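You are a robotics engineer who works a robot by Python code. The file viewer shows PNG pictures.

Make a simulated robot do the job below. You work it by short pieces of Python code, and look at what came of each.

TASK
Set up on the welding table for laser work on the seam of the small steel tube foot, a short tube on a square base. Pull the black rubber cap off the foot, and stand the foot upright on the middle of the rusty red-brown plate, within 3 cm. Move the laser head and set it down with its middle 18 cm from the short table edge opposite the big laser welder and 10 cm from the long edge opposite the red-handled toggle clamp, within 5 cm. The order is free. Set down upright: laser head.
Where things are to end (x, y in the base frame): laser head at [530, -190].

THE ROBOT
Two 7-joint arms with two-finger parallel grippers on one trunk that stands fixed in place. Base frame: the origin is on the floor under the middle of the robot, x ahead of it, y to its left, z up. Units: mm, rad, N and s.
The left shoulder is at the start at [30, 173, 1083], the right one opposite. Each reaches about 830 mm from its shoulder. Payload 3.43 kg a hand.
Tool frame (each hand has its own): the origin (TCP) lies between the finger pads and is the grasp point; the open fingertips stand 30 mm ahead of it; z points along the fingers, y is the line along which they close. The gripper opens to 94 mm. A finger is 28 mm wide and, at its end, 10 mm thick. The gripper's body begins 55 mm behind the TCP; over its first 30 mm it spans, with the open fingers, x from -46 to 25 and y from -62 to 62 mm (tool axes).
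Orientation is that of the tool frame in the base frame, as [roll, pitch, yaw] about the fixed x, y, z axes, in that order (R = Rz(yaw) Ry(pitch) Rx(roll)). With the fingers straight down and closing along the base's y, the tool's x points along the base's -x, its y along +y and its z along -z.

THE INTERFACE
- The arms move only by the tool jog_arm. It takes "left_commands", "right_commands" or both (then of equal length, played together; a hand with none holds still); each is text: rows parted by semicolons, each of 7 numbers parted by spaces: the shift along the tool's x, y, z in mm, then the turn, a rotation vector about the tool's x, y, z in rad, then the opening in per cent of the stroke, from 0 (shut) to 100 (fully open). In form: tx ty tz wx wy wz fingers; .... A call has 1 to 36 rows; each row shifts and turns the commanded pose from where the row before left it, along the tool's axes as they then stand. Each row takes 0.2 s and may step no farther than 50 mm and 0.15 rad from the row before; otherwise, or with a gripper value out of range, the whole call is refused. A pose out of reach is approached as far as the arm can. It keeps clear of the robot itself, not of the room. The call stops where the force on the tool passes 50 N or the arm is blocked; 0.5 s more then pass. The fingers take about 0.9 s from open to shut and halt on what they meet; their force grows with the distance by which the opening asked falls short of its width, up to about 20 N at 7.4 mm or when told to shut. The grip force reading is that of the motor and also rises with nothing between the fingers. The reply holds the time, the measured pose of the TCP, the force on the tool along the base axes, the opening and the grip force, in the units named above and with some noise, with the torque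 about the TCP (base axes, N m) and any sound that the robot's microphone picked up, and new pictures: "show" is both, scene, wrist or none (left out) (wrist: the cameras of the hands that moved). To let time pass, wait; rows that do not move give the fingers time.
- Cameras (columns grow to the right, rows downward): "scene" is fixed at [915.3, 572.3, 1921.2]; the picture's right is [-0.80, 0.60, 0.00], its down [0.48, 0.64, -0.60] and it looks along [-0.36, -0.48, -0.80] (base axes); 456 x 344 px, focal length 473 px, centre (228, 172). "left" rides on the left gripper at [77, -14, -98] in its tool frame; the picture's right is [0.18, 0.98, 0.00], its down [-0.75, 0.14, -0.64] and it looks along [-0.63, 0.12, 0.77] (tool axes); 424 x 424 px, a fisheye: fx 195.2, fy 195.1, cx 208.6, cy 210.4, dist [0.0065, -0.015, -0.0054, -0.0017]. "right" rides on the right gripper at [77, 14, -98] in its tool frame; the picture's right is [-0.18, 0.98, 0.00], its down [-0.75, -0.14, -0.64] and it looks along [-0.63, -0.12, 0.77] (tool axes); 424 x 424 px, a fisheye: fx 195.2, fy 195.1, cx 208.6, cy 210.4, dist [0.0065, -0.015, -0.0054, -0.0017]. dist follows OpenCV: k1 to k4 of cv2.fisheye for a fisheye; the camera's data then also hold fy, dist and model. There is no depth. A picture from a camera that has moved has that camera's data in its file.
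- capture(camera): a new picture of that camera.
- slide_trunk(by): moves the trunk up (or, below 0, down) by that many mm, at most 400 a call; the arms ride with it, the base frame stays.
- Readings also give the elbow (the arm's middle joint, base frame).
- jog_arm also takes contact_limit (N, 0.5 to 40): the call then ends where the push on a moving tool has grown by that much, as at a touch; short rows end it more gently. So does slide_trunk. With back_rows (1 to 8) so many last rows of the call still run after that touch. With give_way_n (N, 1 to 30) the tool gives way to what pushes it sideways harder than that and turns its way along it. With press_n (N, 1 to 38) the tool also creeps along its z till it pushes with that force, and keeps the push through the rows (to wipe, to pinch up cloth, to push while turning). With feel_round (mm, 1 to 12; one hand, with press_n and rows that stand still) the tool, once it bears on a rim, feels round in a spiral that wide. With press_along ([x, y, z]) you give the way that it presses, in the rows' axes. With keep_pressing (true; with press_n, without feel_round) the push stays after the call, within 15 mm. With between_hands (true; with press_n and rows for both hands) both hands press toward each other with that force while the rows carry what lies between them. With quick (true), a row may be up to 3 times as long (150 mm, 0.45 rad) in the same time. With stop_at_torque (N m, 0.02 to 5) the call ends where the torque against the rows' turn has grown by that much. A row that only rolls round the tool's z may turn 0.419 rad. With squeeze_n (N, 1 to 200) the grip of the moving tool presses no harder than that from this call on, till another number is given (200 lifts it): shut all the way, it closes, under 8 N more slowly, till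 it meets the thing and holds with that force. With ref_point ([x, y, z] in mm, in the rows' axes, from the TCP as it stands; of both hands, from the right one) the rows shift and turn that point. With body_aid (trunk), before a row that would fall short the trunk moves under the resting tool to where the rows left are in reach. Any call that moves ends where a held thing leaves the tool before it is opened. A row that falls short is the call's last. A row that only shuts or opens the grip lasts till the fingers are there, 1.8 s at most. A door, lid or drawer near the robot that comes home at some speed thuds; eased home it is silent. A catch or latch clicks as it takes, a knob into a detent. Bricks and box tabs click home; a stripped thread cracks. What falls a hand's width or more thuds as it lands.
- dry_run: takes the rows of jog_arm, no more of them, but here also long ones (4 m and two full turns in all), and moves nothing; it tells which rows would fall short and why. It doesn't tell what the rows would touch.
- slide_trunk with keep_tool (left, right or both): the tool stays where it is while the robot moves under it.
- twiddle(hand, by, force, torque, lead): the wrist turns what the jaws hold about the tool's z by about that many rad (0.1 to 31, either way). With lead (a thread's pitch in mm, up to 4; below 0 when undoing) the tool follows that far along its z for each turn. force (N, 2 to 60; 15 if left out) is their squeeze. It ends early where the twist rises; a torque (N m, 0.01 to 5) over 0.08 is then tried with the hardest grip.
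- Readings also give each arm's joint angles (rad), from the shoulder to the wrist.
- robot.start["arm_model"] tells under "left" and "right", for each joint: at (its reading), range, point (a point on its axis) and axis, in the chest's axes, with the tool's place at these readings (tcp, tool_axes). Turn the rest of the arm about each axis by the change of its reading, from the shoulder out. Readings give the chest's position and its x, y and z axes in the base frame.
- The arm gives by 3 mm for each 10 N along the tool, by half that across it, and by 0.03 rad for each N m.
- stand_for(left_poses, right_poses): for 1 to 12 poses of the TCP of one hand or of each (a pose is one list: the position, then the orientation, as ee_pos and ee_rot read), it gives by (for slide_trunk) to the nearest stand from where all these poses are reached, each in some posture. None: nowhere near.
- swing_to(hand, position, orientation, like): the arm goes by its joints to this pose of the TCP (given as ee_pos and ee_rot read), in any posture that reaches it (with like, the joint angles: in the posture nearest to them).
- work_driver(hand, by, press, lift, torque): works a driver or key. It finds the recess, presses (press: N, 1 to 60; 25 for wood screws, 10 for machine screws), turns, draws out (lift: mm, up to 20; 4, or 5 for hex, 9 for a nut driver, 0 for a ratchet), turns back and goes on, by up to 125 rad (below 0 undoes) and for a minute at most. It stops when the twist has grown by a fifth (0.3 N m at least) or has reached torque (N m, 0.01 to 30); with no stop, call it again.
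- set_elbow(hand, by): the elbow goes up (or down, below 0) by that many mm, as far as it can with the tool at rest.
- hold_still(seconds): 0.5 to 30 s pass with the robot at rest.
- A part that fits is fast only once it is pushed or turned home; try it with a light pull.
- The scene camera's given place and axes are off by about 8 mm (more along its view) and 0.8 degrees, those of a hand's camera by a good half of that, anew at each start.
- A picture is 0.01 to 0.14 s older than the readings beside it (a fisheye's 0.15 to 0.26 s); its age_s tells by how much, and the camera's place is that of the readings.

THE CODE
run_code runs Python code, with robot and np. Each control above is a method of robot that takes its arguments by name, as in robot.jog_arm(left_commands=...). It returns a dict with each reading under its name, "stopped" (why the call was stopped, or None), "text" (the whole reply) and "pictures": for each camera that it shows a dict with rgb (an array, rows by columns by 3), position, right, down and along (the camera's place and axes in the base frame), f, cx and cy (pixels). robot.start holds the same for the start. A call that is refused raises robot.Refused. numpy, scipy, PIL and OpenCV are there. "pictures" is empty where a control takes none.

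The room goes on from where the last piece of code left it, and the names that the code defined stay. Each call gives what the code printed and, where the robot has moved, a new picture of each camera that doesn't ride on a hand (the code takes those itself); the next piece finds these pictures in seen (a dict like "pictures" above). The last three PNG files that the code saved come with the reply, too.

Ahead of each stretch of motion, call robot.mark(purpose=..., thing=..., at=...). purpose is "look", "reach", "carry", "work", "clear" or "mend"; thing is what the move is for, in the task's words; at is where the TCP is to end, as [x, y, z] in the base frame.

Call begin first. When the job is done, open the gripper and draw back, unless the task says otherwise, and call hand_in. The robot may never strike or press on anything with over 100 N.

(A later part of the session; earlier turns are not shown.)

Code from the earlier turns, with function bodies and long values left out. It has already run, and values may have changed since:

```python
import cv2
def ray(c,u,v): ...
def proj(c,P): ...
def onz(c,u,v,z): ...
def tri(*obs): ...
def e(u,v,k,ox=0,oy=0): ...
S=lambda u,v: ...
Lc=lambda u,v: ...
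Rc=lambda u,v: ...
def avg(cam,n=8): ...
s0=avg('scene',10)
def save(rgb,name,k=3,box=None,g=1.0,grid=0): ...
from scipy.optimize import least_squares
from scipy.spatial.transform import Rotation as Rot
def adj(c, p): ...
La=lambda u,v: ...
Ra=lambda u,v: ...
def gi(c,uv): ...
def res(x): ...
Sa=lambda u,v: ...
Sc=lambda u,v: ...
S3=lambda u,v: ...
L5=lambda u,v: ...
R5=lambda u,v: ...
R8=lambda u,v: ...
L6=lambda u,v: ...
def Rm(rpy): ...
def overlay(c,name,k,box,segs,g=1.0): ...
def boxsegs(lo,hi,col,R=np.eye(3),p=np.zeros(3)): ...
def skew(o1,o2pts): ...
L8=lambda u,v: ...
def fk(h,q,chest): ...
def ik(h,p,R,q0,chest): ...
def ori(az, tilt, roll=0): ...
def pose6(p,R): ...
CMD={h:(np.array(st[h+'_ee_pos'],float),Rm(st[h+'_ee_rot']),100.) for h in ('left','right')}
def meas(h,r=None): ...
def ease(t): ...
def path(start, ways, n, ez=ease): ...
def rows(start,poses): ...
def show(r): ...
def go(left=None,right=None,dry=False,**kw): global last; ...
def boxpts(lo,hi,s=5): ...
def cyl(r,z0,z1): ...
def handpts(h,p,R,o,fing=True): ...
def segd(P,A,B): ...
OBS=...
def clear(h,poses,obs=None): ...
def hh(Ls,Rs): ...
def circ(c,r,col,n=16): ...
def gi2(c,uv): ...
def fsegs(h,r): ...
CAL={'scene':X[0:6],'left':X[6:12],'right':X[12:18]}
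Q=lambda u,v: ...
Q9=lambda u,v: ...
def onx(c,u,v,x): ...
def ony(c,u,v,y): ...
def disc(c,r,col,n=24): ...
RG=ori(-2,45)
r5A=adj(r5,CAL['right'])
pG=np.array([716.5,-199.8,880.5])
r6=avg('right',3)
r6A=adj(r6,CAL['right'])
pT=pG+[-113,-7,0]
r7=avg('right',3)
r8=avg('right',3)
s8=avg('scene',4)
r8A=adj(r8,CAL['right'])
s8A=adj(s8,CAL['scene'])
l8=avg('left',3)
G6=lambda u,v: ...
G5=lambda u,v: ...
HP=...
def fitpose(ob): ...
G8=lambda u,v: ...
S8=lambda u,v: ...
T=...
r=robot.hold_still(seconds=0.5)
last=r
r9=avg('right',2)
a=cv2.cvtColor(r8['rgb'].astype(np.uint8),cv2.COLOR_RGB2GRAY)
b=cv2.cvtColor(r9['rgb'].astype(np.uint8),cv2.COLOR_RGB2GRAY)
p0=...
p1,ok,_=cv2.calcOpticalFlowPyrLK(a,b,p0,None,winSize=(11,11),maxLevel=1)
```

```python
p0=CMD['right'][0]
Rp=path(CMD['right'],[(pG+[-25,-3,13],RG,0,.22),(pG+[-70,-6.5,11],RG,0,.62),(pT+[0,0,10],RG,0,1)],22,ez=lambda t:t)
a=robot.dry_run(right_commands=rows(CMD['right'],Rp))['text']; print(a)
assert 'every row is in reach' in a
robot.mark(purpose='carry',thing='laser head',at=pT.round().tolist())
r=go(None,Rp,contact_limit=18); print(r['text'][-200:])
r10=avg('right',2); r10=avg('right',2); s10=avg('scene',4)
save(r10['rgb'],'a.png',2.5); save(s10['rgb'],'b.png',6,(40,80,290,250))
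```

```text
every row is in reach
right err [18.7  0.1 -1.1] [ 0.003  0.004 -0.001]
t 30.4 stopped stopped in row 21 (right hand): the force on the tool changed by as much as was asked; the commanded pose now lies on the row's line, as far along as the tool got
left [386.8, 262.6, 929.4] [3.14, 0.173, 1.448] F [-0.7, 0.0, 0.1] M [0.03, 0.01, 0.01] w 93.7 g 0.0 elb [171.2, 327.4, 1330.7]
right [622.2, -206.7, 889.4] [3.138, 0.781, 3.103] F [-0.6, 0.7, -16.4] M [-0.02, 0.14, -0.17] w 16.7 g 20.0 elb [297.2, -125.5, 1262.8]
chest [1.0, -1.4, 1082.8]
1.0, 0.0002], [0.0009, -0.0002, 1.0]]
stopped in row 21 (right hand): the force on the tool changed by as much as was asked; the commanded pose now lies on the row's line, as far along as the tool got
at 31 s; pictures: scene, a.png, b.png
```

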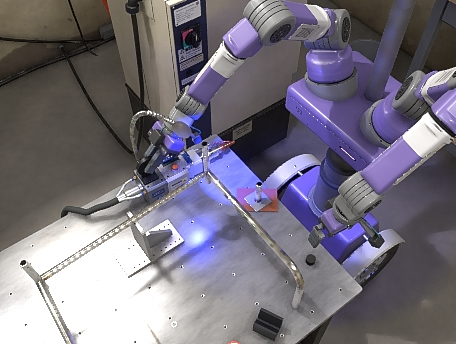

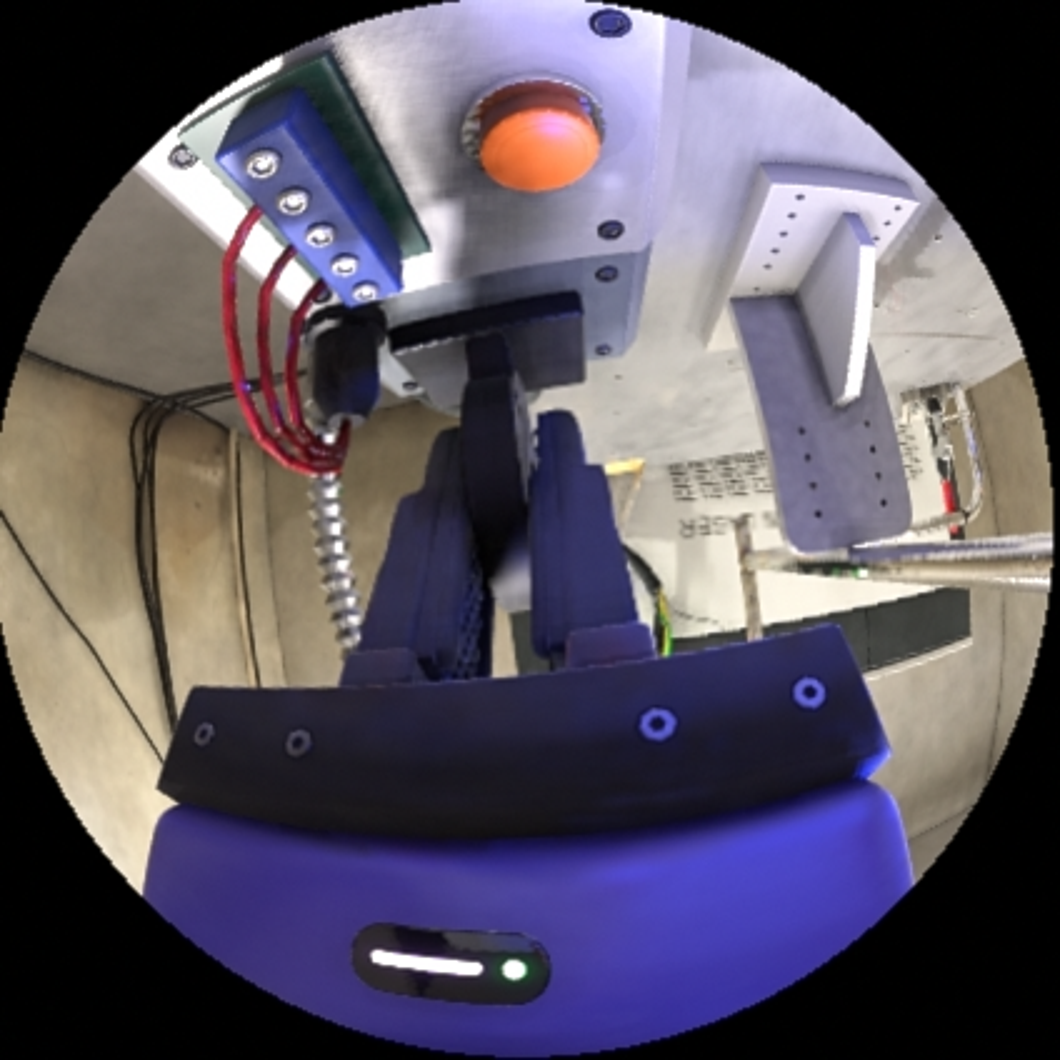

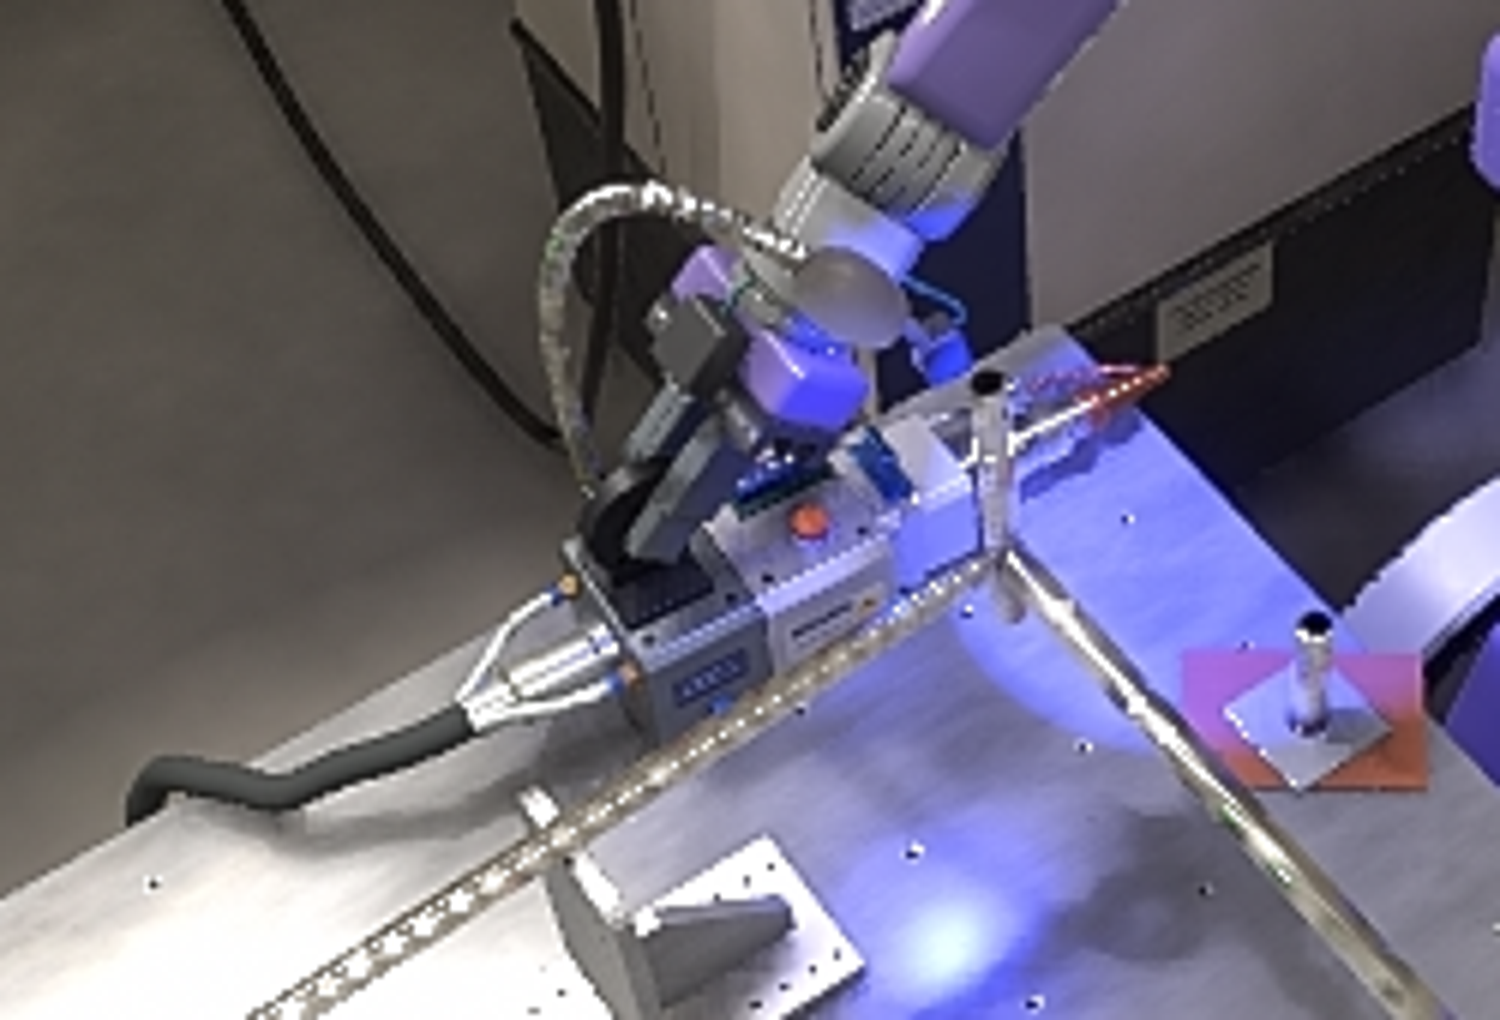

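```python
r10A=adj(r10,CAL['right']); s10A=adj(s10,CAL['scene'])
G=lambda u,v:(r10A,*e(u,v,2.5)); S=lambda u,v:(s10A,*e(u,v,6,40,80))
T=fitpose([('s1',G(610,22)),('s2',G(610,229)),('s3',G(605,273)),('s4',G(603,349)),('s5',G(181,156)),('t1',G(261,164)),('t5',G(365,292)),('s1',S(863,531)),('s2',S(768,579)),('s3',S(731,597)),('s4',S(648,639))])
for n,P in [('front edge L',(626,-154,751.2)),('front edge R',(623,-238,751.2)),('rear edge',(758,-200,752)),('nozzle',(434,-191,790)),('lamp',(652,-119,1048)),('lamp front',(638,-110,1033)),('block',(571,-194,760)),('main body mid',(661,-198,791)),('bbox mid',(634,-197,791)),('conn end',(834,-206,790))]: print(n,T(P).round(1))
print('post top px now',S(988,382)[1:],'before',Sc(101,95)[1:])
print('nozzle px',proj(s10A,T((434,-191,790))),S(1168,371)[1:])
d=np.abs(s10['rgb']-s0['rgb']).mean(2); save(np.dstack([np.clip(d*4,0,255)]*3),'a.png',3)
l10=avg('left',2); save(l10['rgb'],'b.png',2.5,g=.8)
save(s10['rgb'],'c.png',3,g=.8)
```

```text
shift [-94.9  -7.3   2.4] rot deg [-0.6 -1.4 -0.1] res 0.62
front edge L [ 534.4 -162.6  750.9]
front edge R [ 531.3 -246.6  751.7]
rear edge [ 666.3 -208.7  755.5]
nozzle [ 341.5 -199.   785.2]
lamp [ 553.1 -124.4 1047.8]
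lamp front [ 539.5 -115.6 1032.4]
block [ 479.2 -202.5  758.7]
main body mid [ 568.4 -206.2  792. ]
bbox mid [ 541.4 -205.2  791.3]
conn end [ 741.3 -214.4  795.4]
post top px now (204.25, 143.25) before (204.0, 143.14285714285714)
nozzle px [232.97714172 140.93975676] (234.25, 141.41666666666666)
at 31 s; pictures: a.png, b.png, c.png
```

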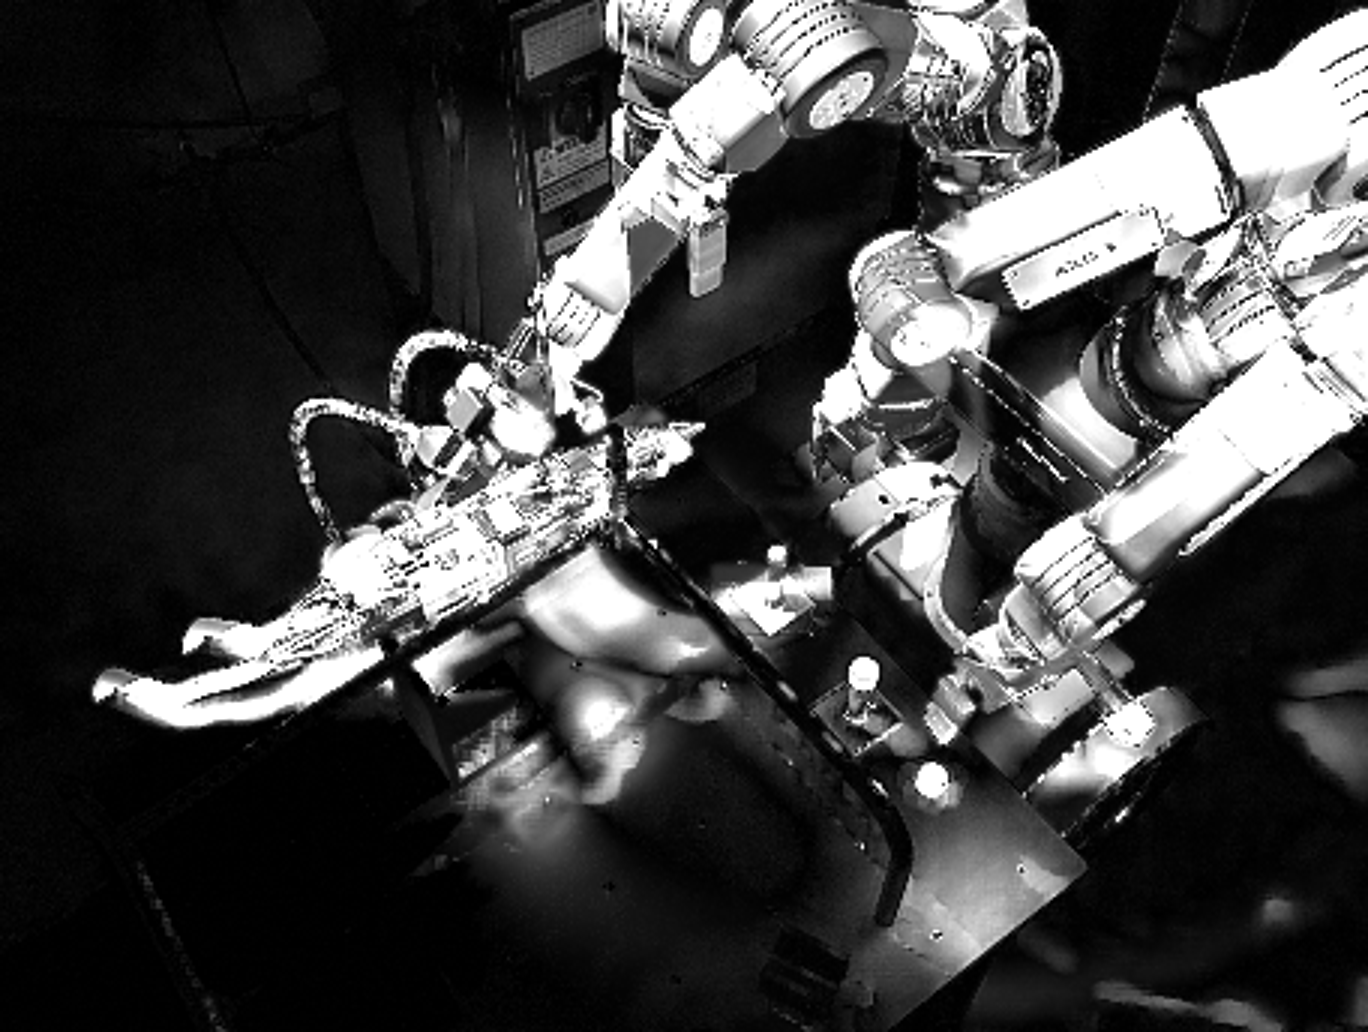

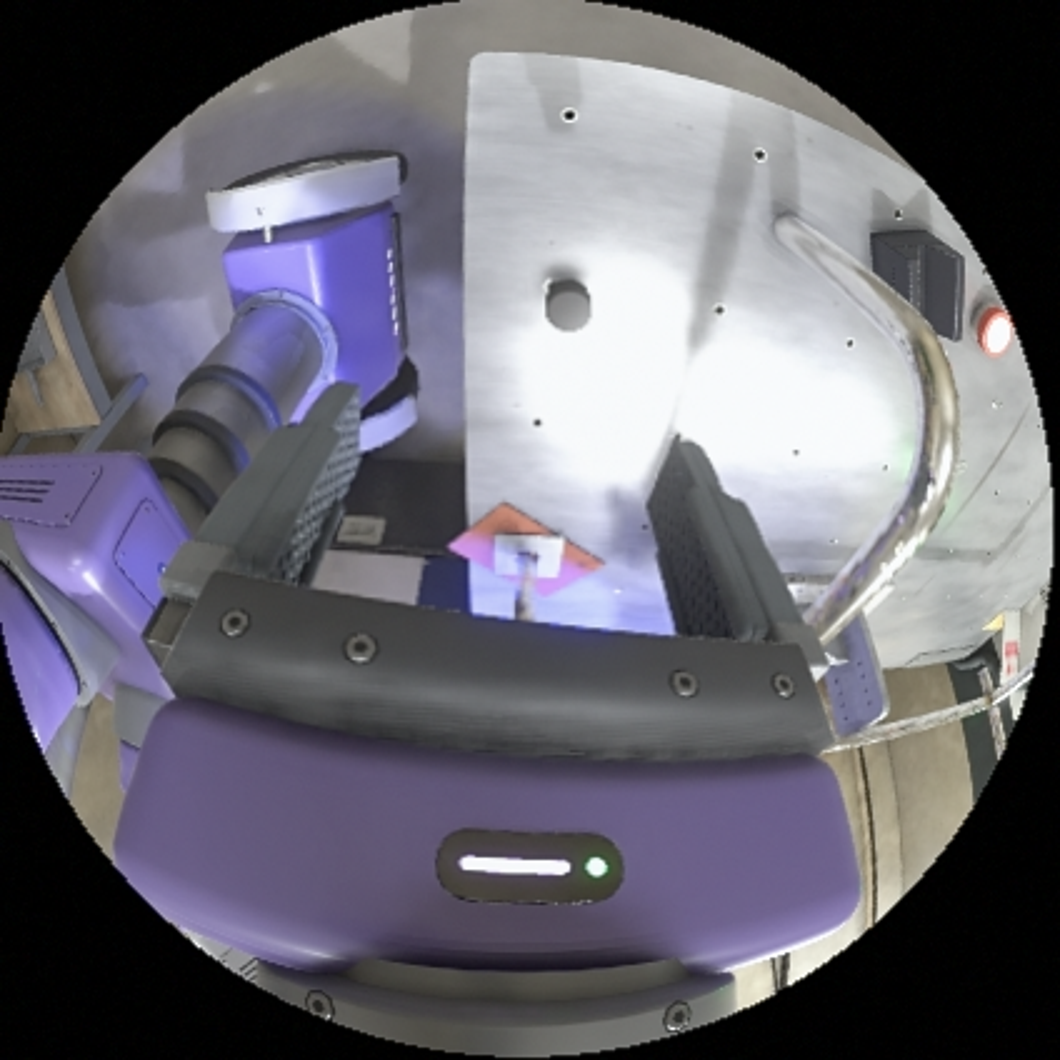

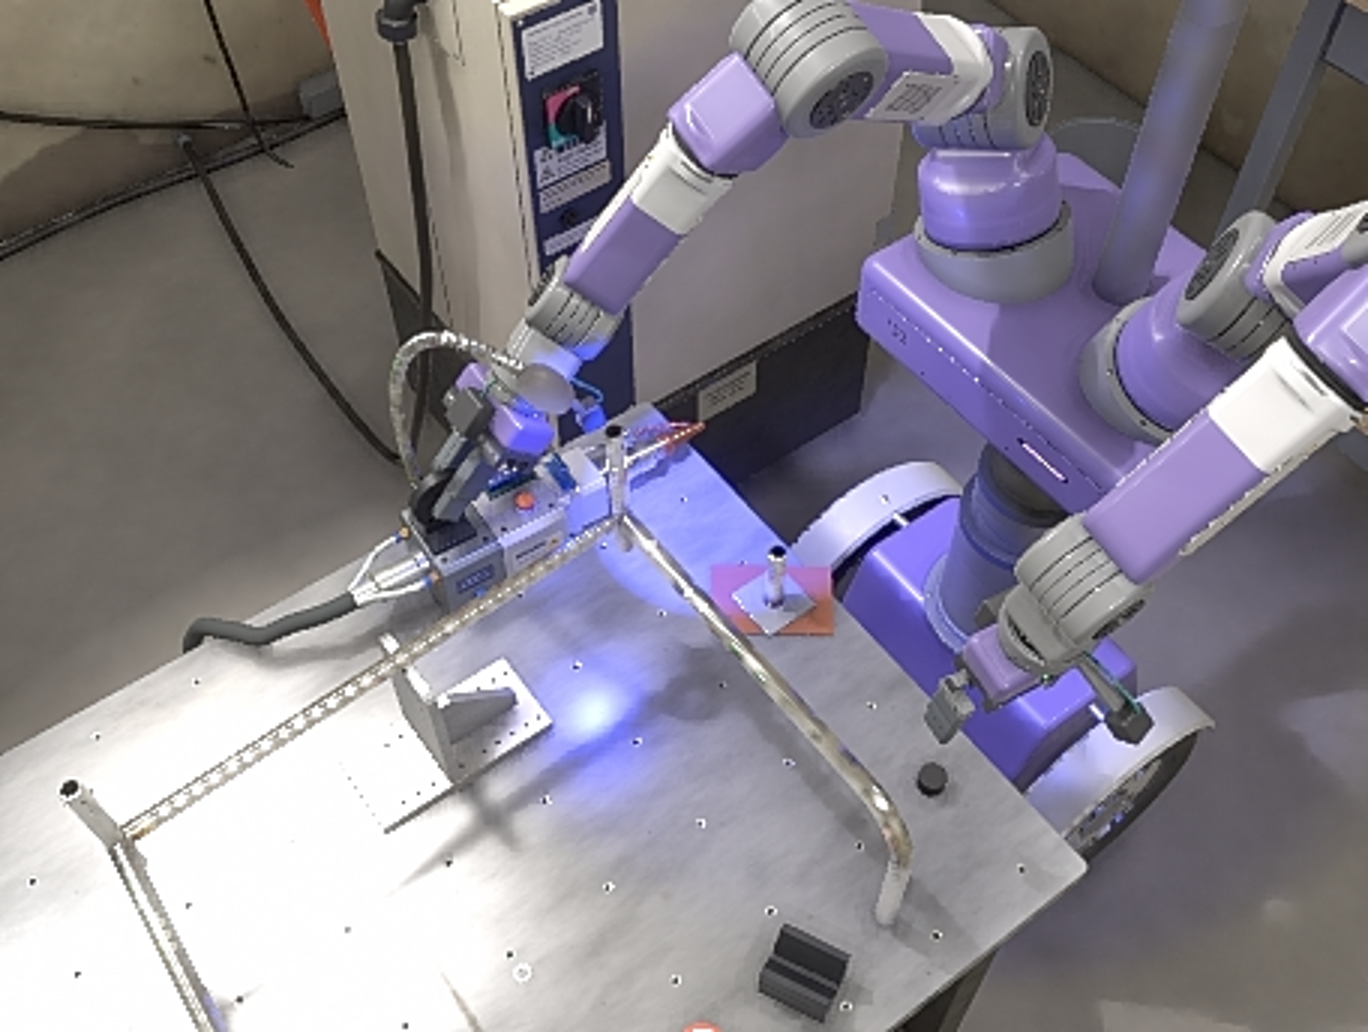

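```python
print(last['right_joint angles'])
pm,_=meas('right'); pc=pm+[0,0,3.0]   # command lies above the measured pose by the arm's give under the load
CMD['right']=(pm,RG,0)
Rp=path(CMD['right'],[(pm+[-34,0,0],RG,0,1)],8,ez=lambda t:t)
a=robot.dry_run(right_commands=rows(CMD['right'],Rp))['text']; print(a)
assert 'every row is in reach' in a
robot.mark(purpose='carry',thing='laser head',at=[588,-207,884])
r=go(None,Rp,contact_limit=18); print(r['right_joint angles'])
r11=avg('right',2); r11=avg('right',2); s11=avg('scene',4)
save(r11['rgb'],'a.png',2.5); save(s11['rgb'],'b.png',6,(40,80,290,250))
```

```text
[-0.471, 1.007, -0.805, 1.763, -0.679, -0.34, 0.874]
every row is in reach
right err [ 1.  -0.8  0.3] [0.002 0.    0.002]
t 32.6 stopped None
left [386.8, 262.5, 929.3] [3.14, 0.173, 1.448] F [1.0, 0.0, -1.2] M [-0.03, 0.04, 0.02] w 93.7 g 0.0 elb [167.1, 327.2, 1331.2]
right [589.2, -207.5, 889.7] [3.139, 0.785, 3.107] F [3.3, 0.2, -10.2] M [0.0, 0.07, -0.14] w 16.7 g 20.0 elb [288.3, -109.1, 1272.8]
chest [1.0, -1.5, 1082.8]
[-0.548, 0.993, -0.878, 1.909, -0.595, -0.44, 0.808]
at 33 s; pictures: scene, a.png, b.png
```

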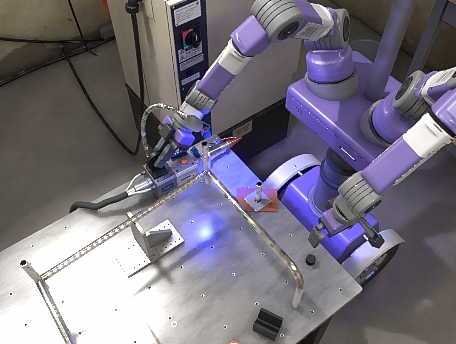

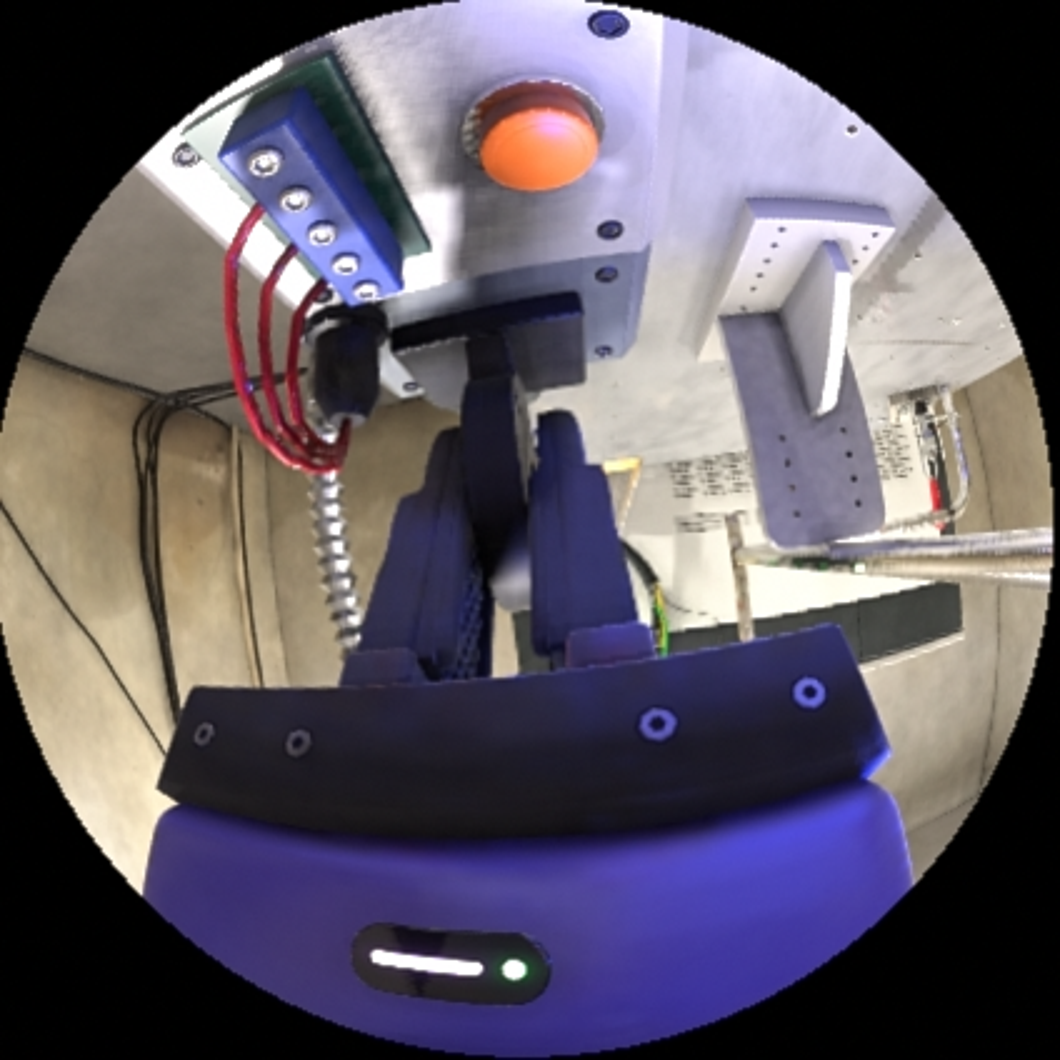

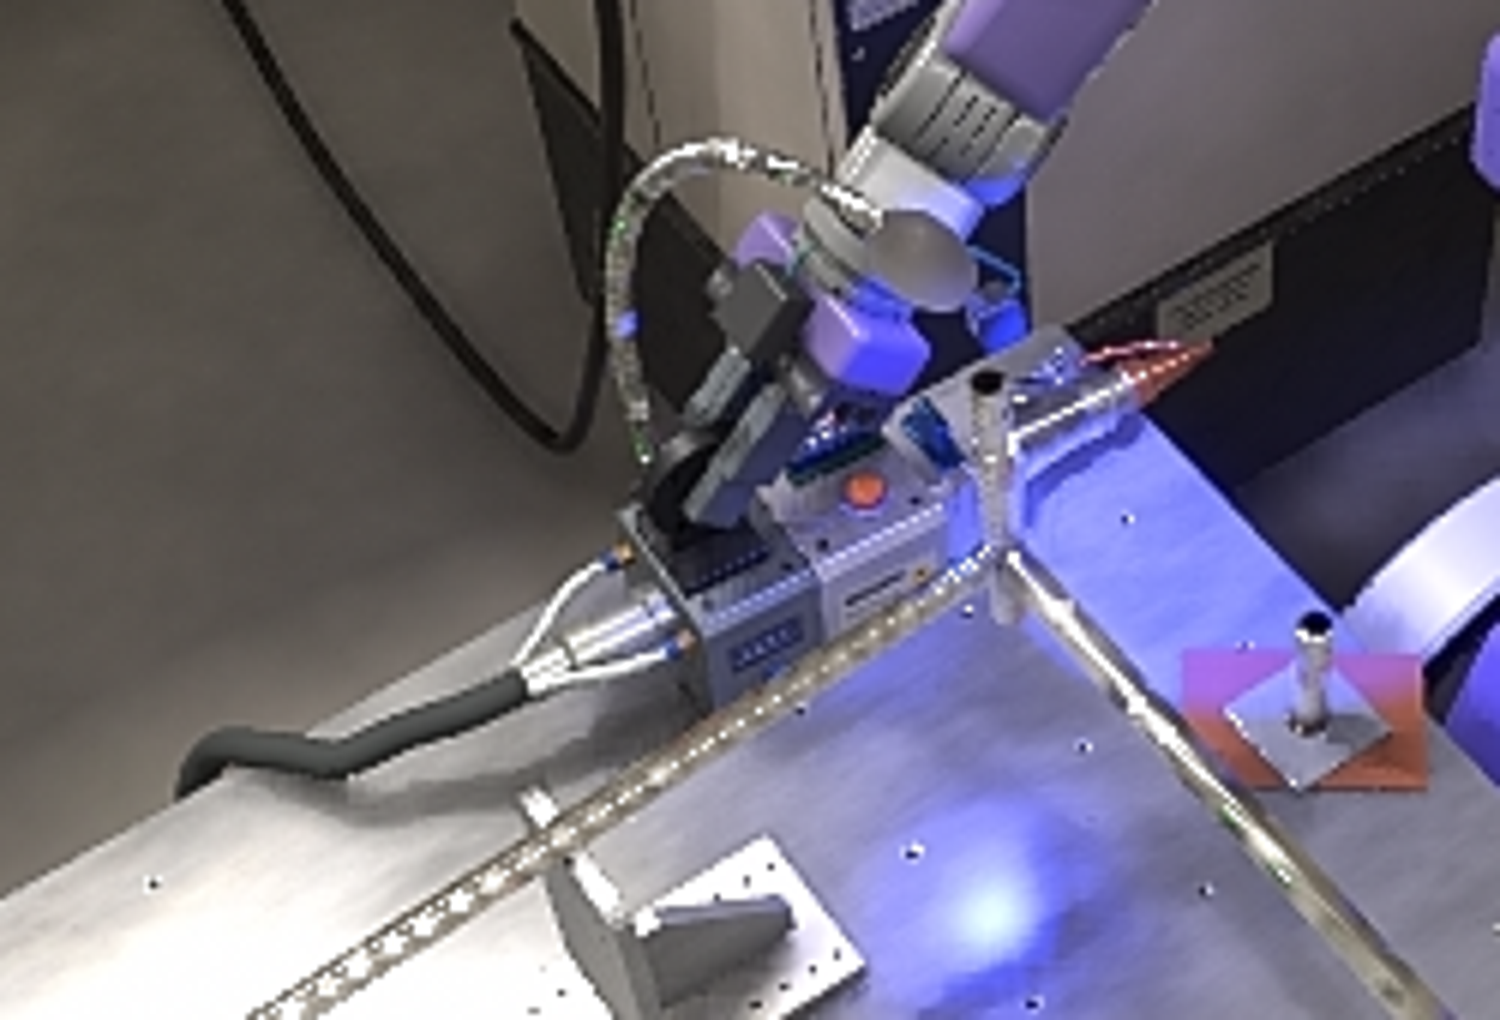

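```python
p1=CMD['right'][0]
Rp=[(p1+[0.3*k,0,-z],RG,0) for k,z in enumerate((1.8,3.5,4.8,5.6))]
robot.mark(purpose='carry',thing='laser head',at=Rp[-1][0].round().tolist())
r=go(None,Rp,contact_limit=18)
r12=avg('right',2); r12=avg('right',2); s12=avg('scene',4)
save(r12['rgb'],'a.png',2.5); save(s12['rgb'],'b.png',6,(40,80,290,250))
```

```text
right err [0.5 0.2 4.8] [ 0.001 -0.004  0.002]
t 33.9 stopped None
left [386.7, 262.5, 929.4] [3.14, 0.173, 1.448] F [-0.4, 0.7, 0.0] M [0.0, -0.01, 0.02] w 93.7 g 0.1 elb [167.1, 327.2, 1331.2]
right [589.6, -206.5, 888.6] [3.14, 0.789, 3.108] F [6.3, -2.4, -2.2] M [0.03, 0.27, -0.07] w 16.7 g 20.3 elb [286.8, -113.4, 1270.7]
chest [0.9, -1.5, 1082.9]
at 34 s; pictures: scene, a.png, b.png
```

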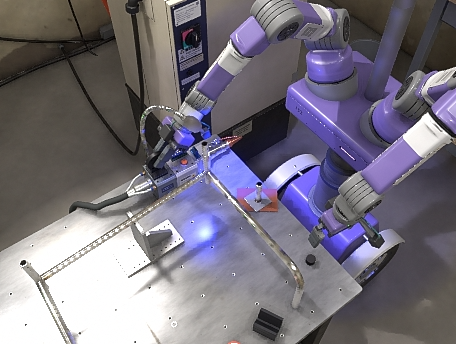

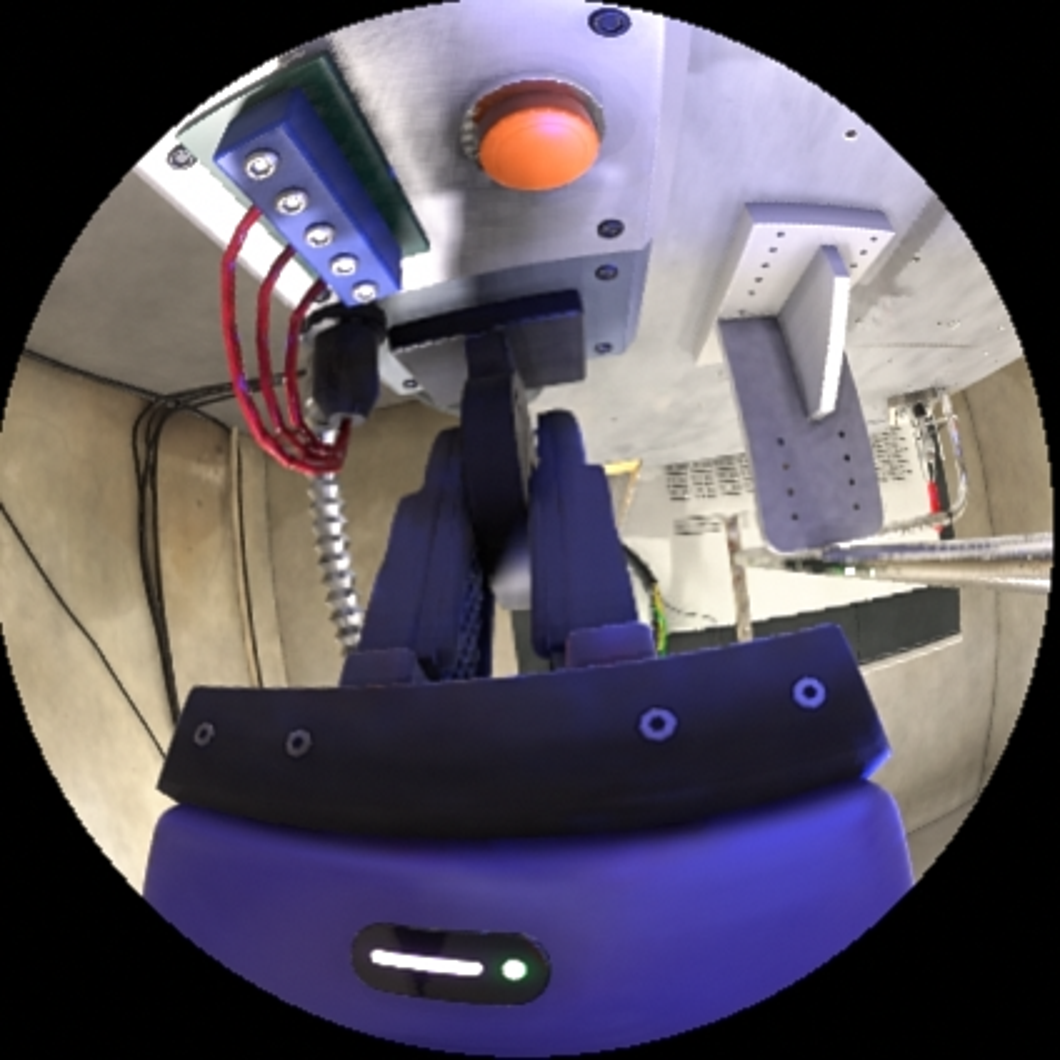

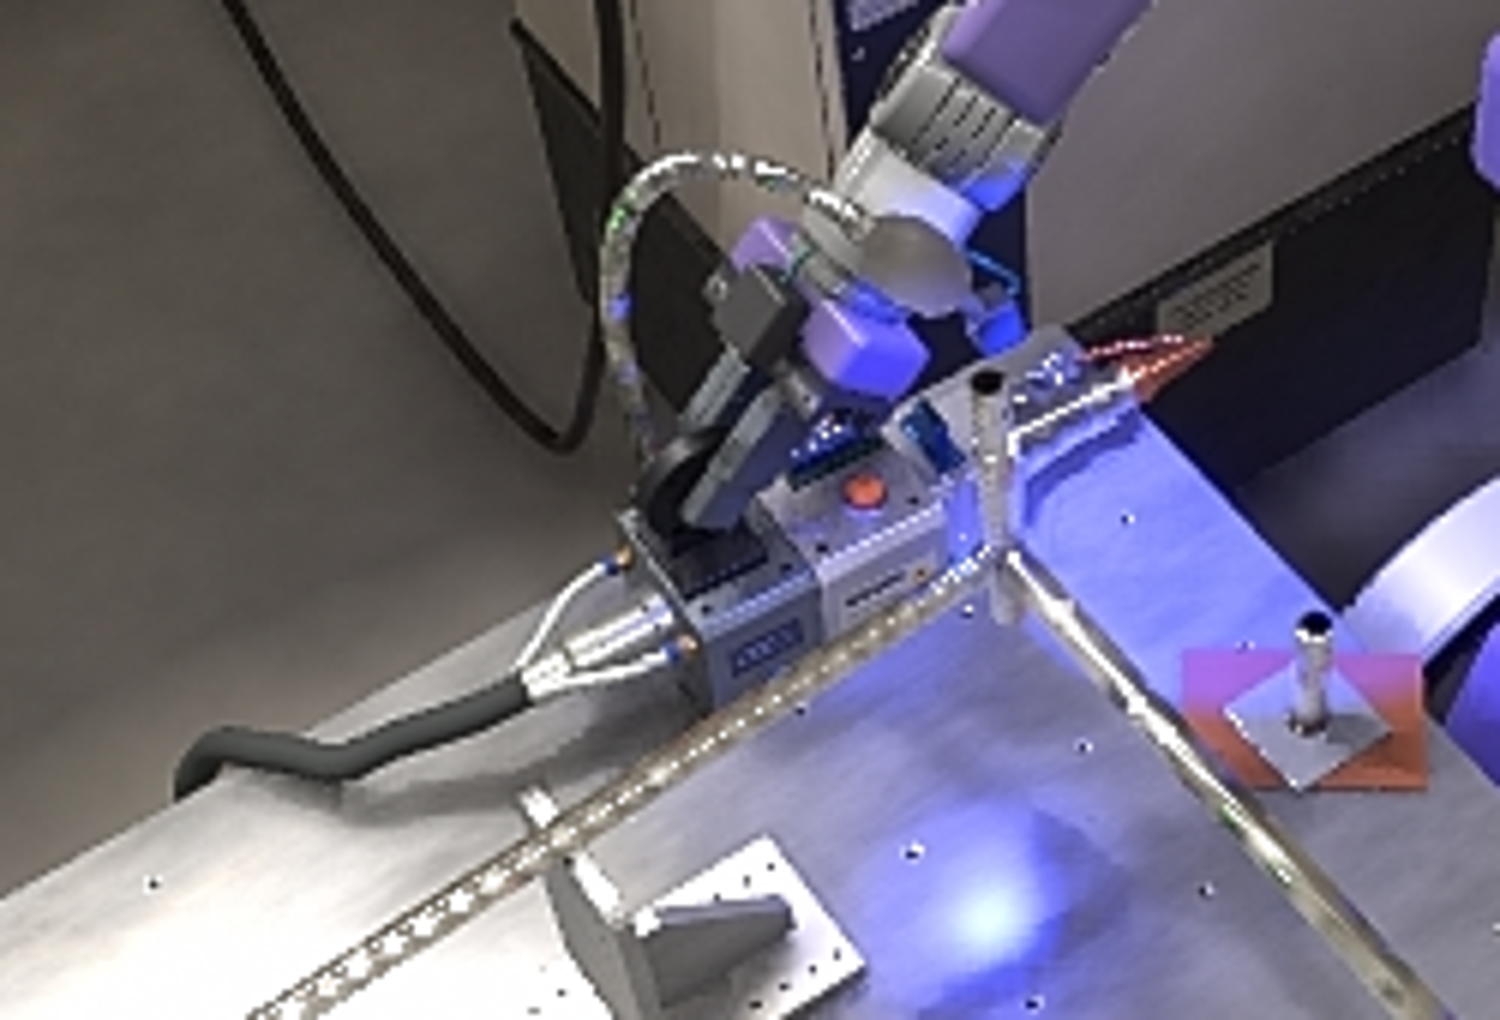

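```python
sh=np.array([-127,-7,0]); OB2={k:((np.array(A)+sh,np.array(B)+sh,r_) if k in('lamp','neck','neck1','neck2','wire','cyl','nozzle') else (A,B,r_)) for k,(A,B,r_) in OBS.items()}
pm,_=meas('right'); pm=pm-[1,0,1.5]; CMD['right']=(pm,RG,0)
Rp=[(pm,RG,29)]+path((pm,RG,29),[(pm-48*RG[:,2],RG,30,.36),(np.array([490,-222,955.]),ori(-2,40),70,.7),(np.array([425,-232,975.]),ori(-2,32),100,1)],11)
print(clear('right',Rp,OB2))
a=robot.dry_run(right_commands=rows(CMD['right'],Rp))['text']; print(a)
assert 'every row is in reach' in a and min(clear('right',Rp,OB2).values())>3
robot.mark(purpose='clear',thing='laser head',at=[425,-232,975])
r=go(None,Rp); print(r['text'][-120:])
r13=avg('right',2); r13=avg('right',3); s13=avg('scene',6)
save(r13['rgb'],'a.png',2.5); save(s13['rgb'],'b.png',5,(40,80,340,290))
```

```text
{'rail': 66, 'leg': 442, 'post': 66, 'rail2': 66, 'lamp': 11, 'neck': 18, 'neck2': 51, 'tube': 179, 'nozzle': 71, 'neck1': 31, 'wire': 7, 'cyl': 10, 'table': 102}
every row is in reach
right err [-1.7  0.  -3.3] [-0.    -0.004  0.004]
t 38.0 stopped None
left [386.3, 262.1, 930.7] [3.14, 0.174, 1.448] F [-0.2, 0.1, 0.2] M [0.0, 0.02, -0.01] w 93.7 g 0.1 elb [169.8, 328.6, 1334.8]
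right [423.3, -232.0, 971.7] [3.142, 0.563, 3.111] F [-0.4, -0.1, 0.1] M [-0.03, -0.01, 0.04] w 94.0 g 0.1 elb [136.8, -205.2, 1390.0]
chest [-0.4, 0.2, 1083.8]
200.0, 210.0]
chest position: [-0.4, 0.2, 1083.8]
chest axes: [[1.0, 0.0, 0.0], [0.0, 1.0, -0.0001], [0.0, 0.0001, 1.0]]
at 38 s; pictures: scene, a.png, b.png
```

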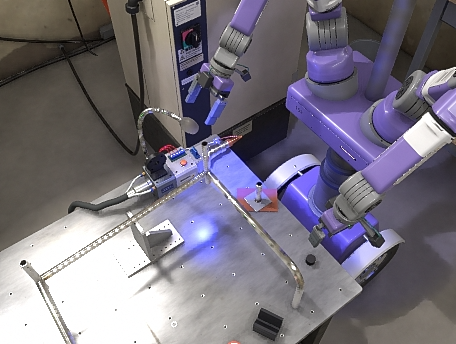

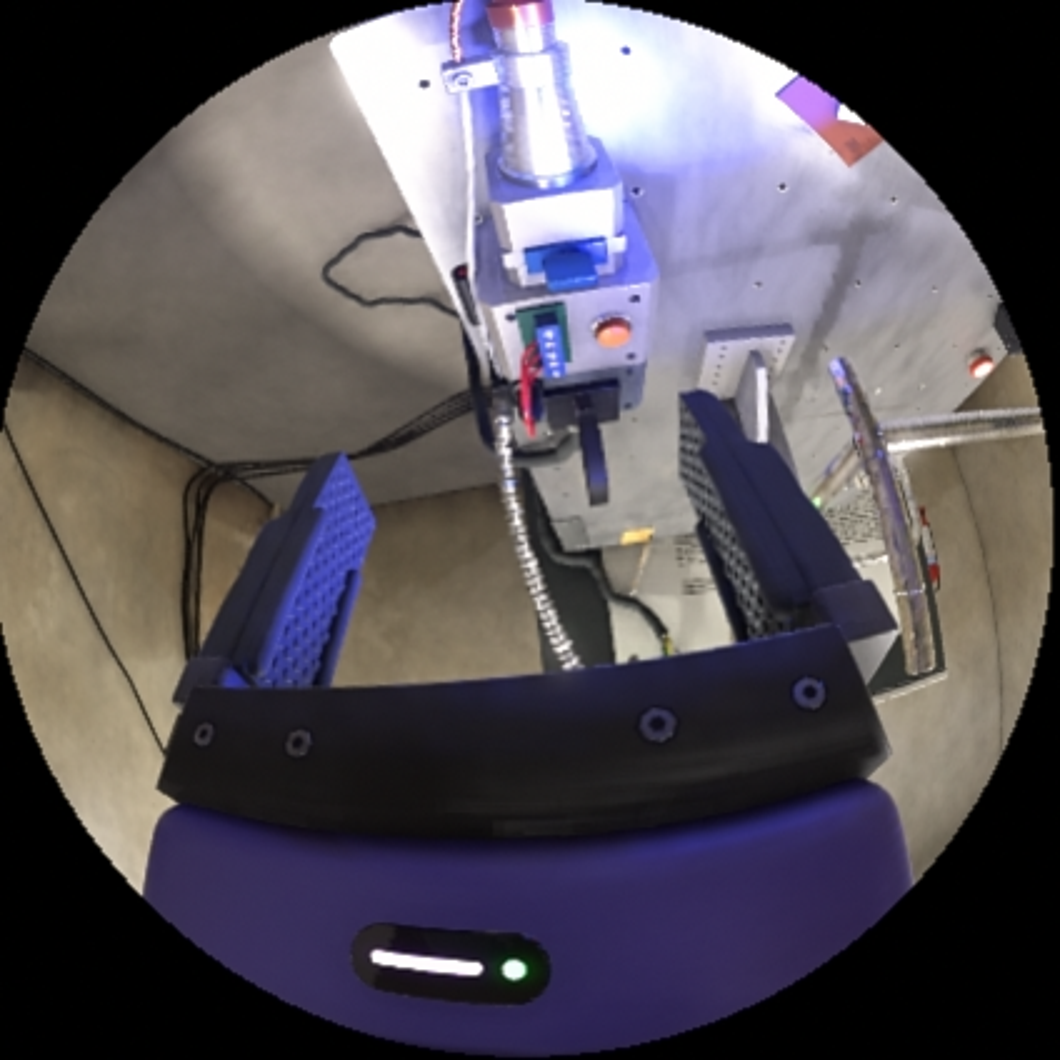

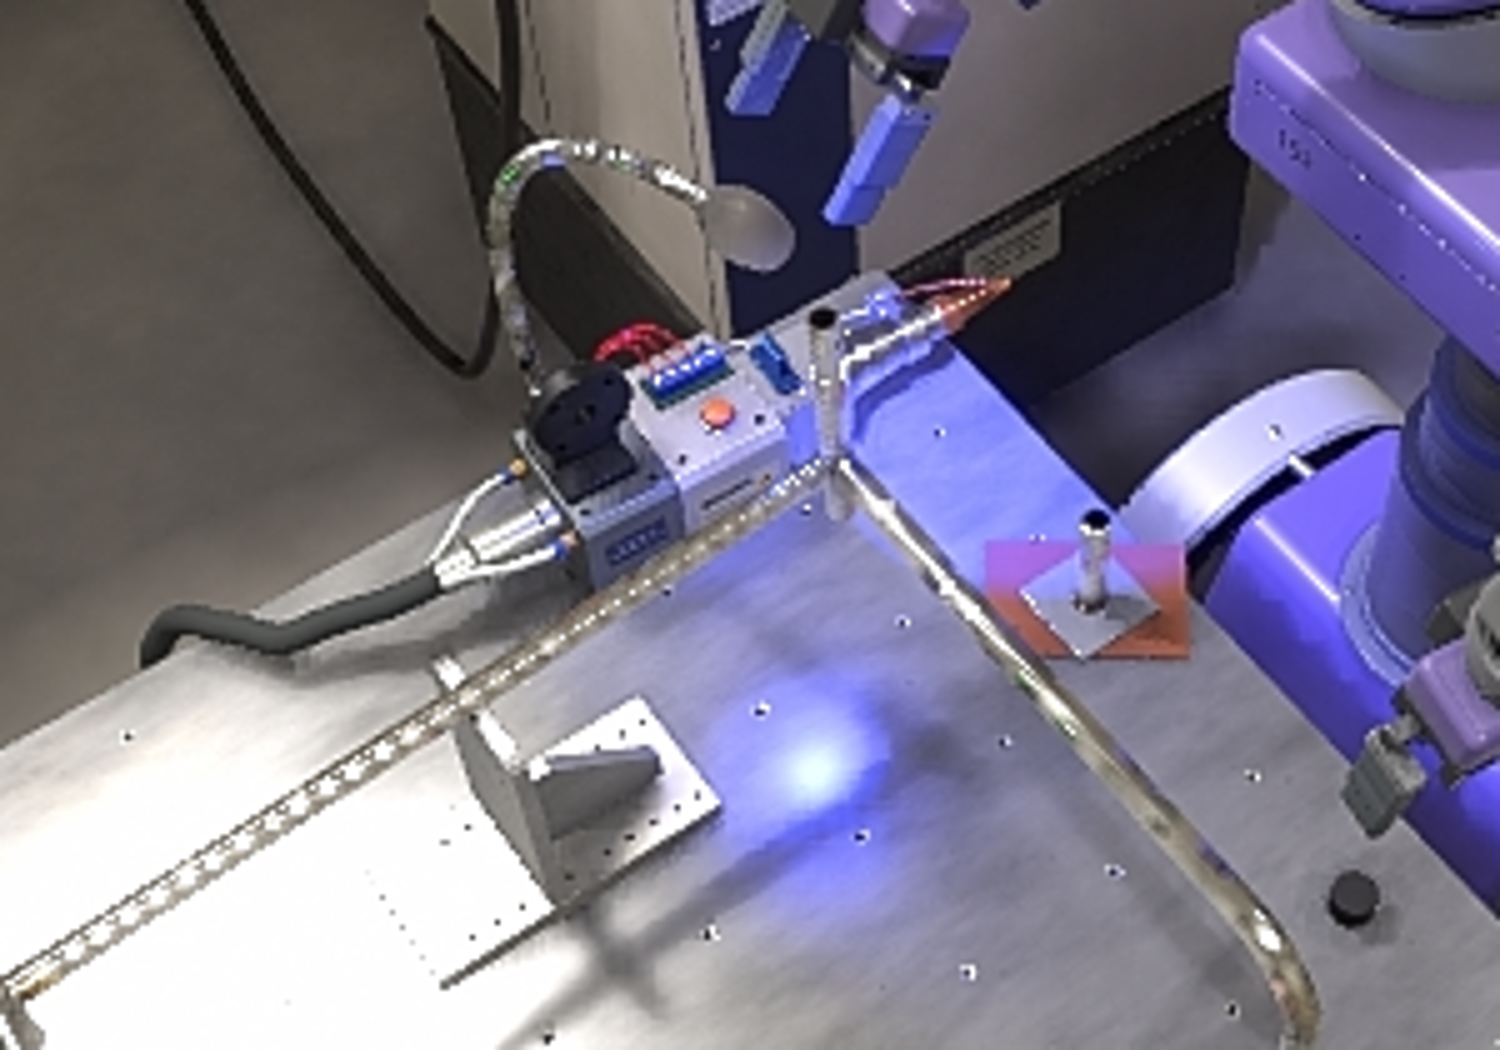

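```python
r13A=adj(r13,CAL['right']); s13A=adj(s13,CAL['scene'])
G=lambda u,v:(r13A,*e(u,v,2.5)); S=lambda u,v:(s13A,*e(u,v,5,40,80))
T=fitpose([('s1',G(635,298)),('s2',G(630,356)),('s3',G(629,372)),('s4',G(627,406)),('s5',G(510,316)),('s1',S(759,419)),('s2',S(682,459)),('s3',S(651,476)),('s4',S(583,511))])
for n,P in [('main body mid',(661,-198,791)),('overall mid',(634,-197,791)),('both blocks mid',(692,-199,791)),('nozzle',(434,-191,790))]:
    q=T(P); print(n,q.round(1),'off',np.hypot(q[0]-530,q[1]+190).round())
fc=(onz(*S(1021,592),758)+onz(*S(1160,607),758))/2; pc=(onz(*S(985,543),754)+onz(*S(1190,658),754))/2
print('foot',fc.round(1),'tube top',onz(*S(1096,519),838).round(1),'plate',pc.round(1),'cap',onz(*S(1354,892),769).round(1))
```

```text
shift [-124.   -10.    -2.1] rot deg [ 0.5 -1.1  0.2] res 0.72
main body mid [ 538.7 -207.5  787.9] off 20.0
overall mid [ 511.7 -206.6  787.4] off 25.0
both blocks mid [ 569.7 -208.4  788.5] off 44.0
nozzle [ 311.7 -201.1  782.7] off 219.0
foot [403.9   6.3 758. ] tube top [402.9   4.4 838. ] plate [404.3   2.7 754. ] cap [411.4 242.  769. ]
at 38 s; pictures: none, as the robot has not moved
```

Request:
hand_in()

```text
Handed in.
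```

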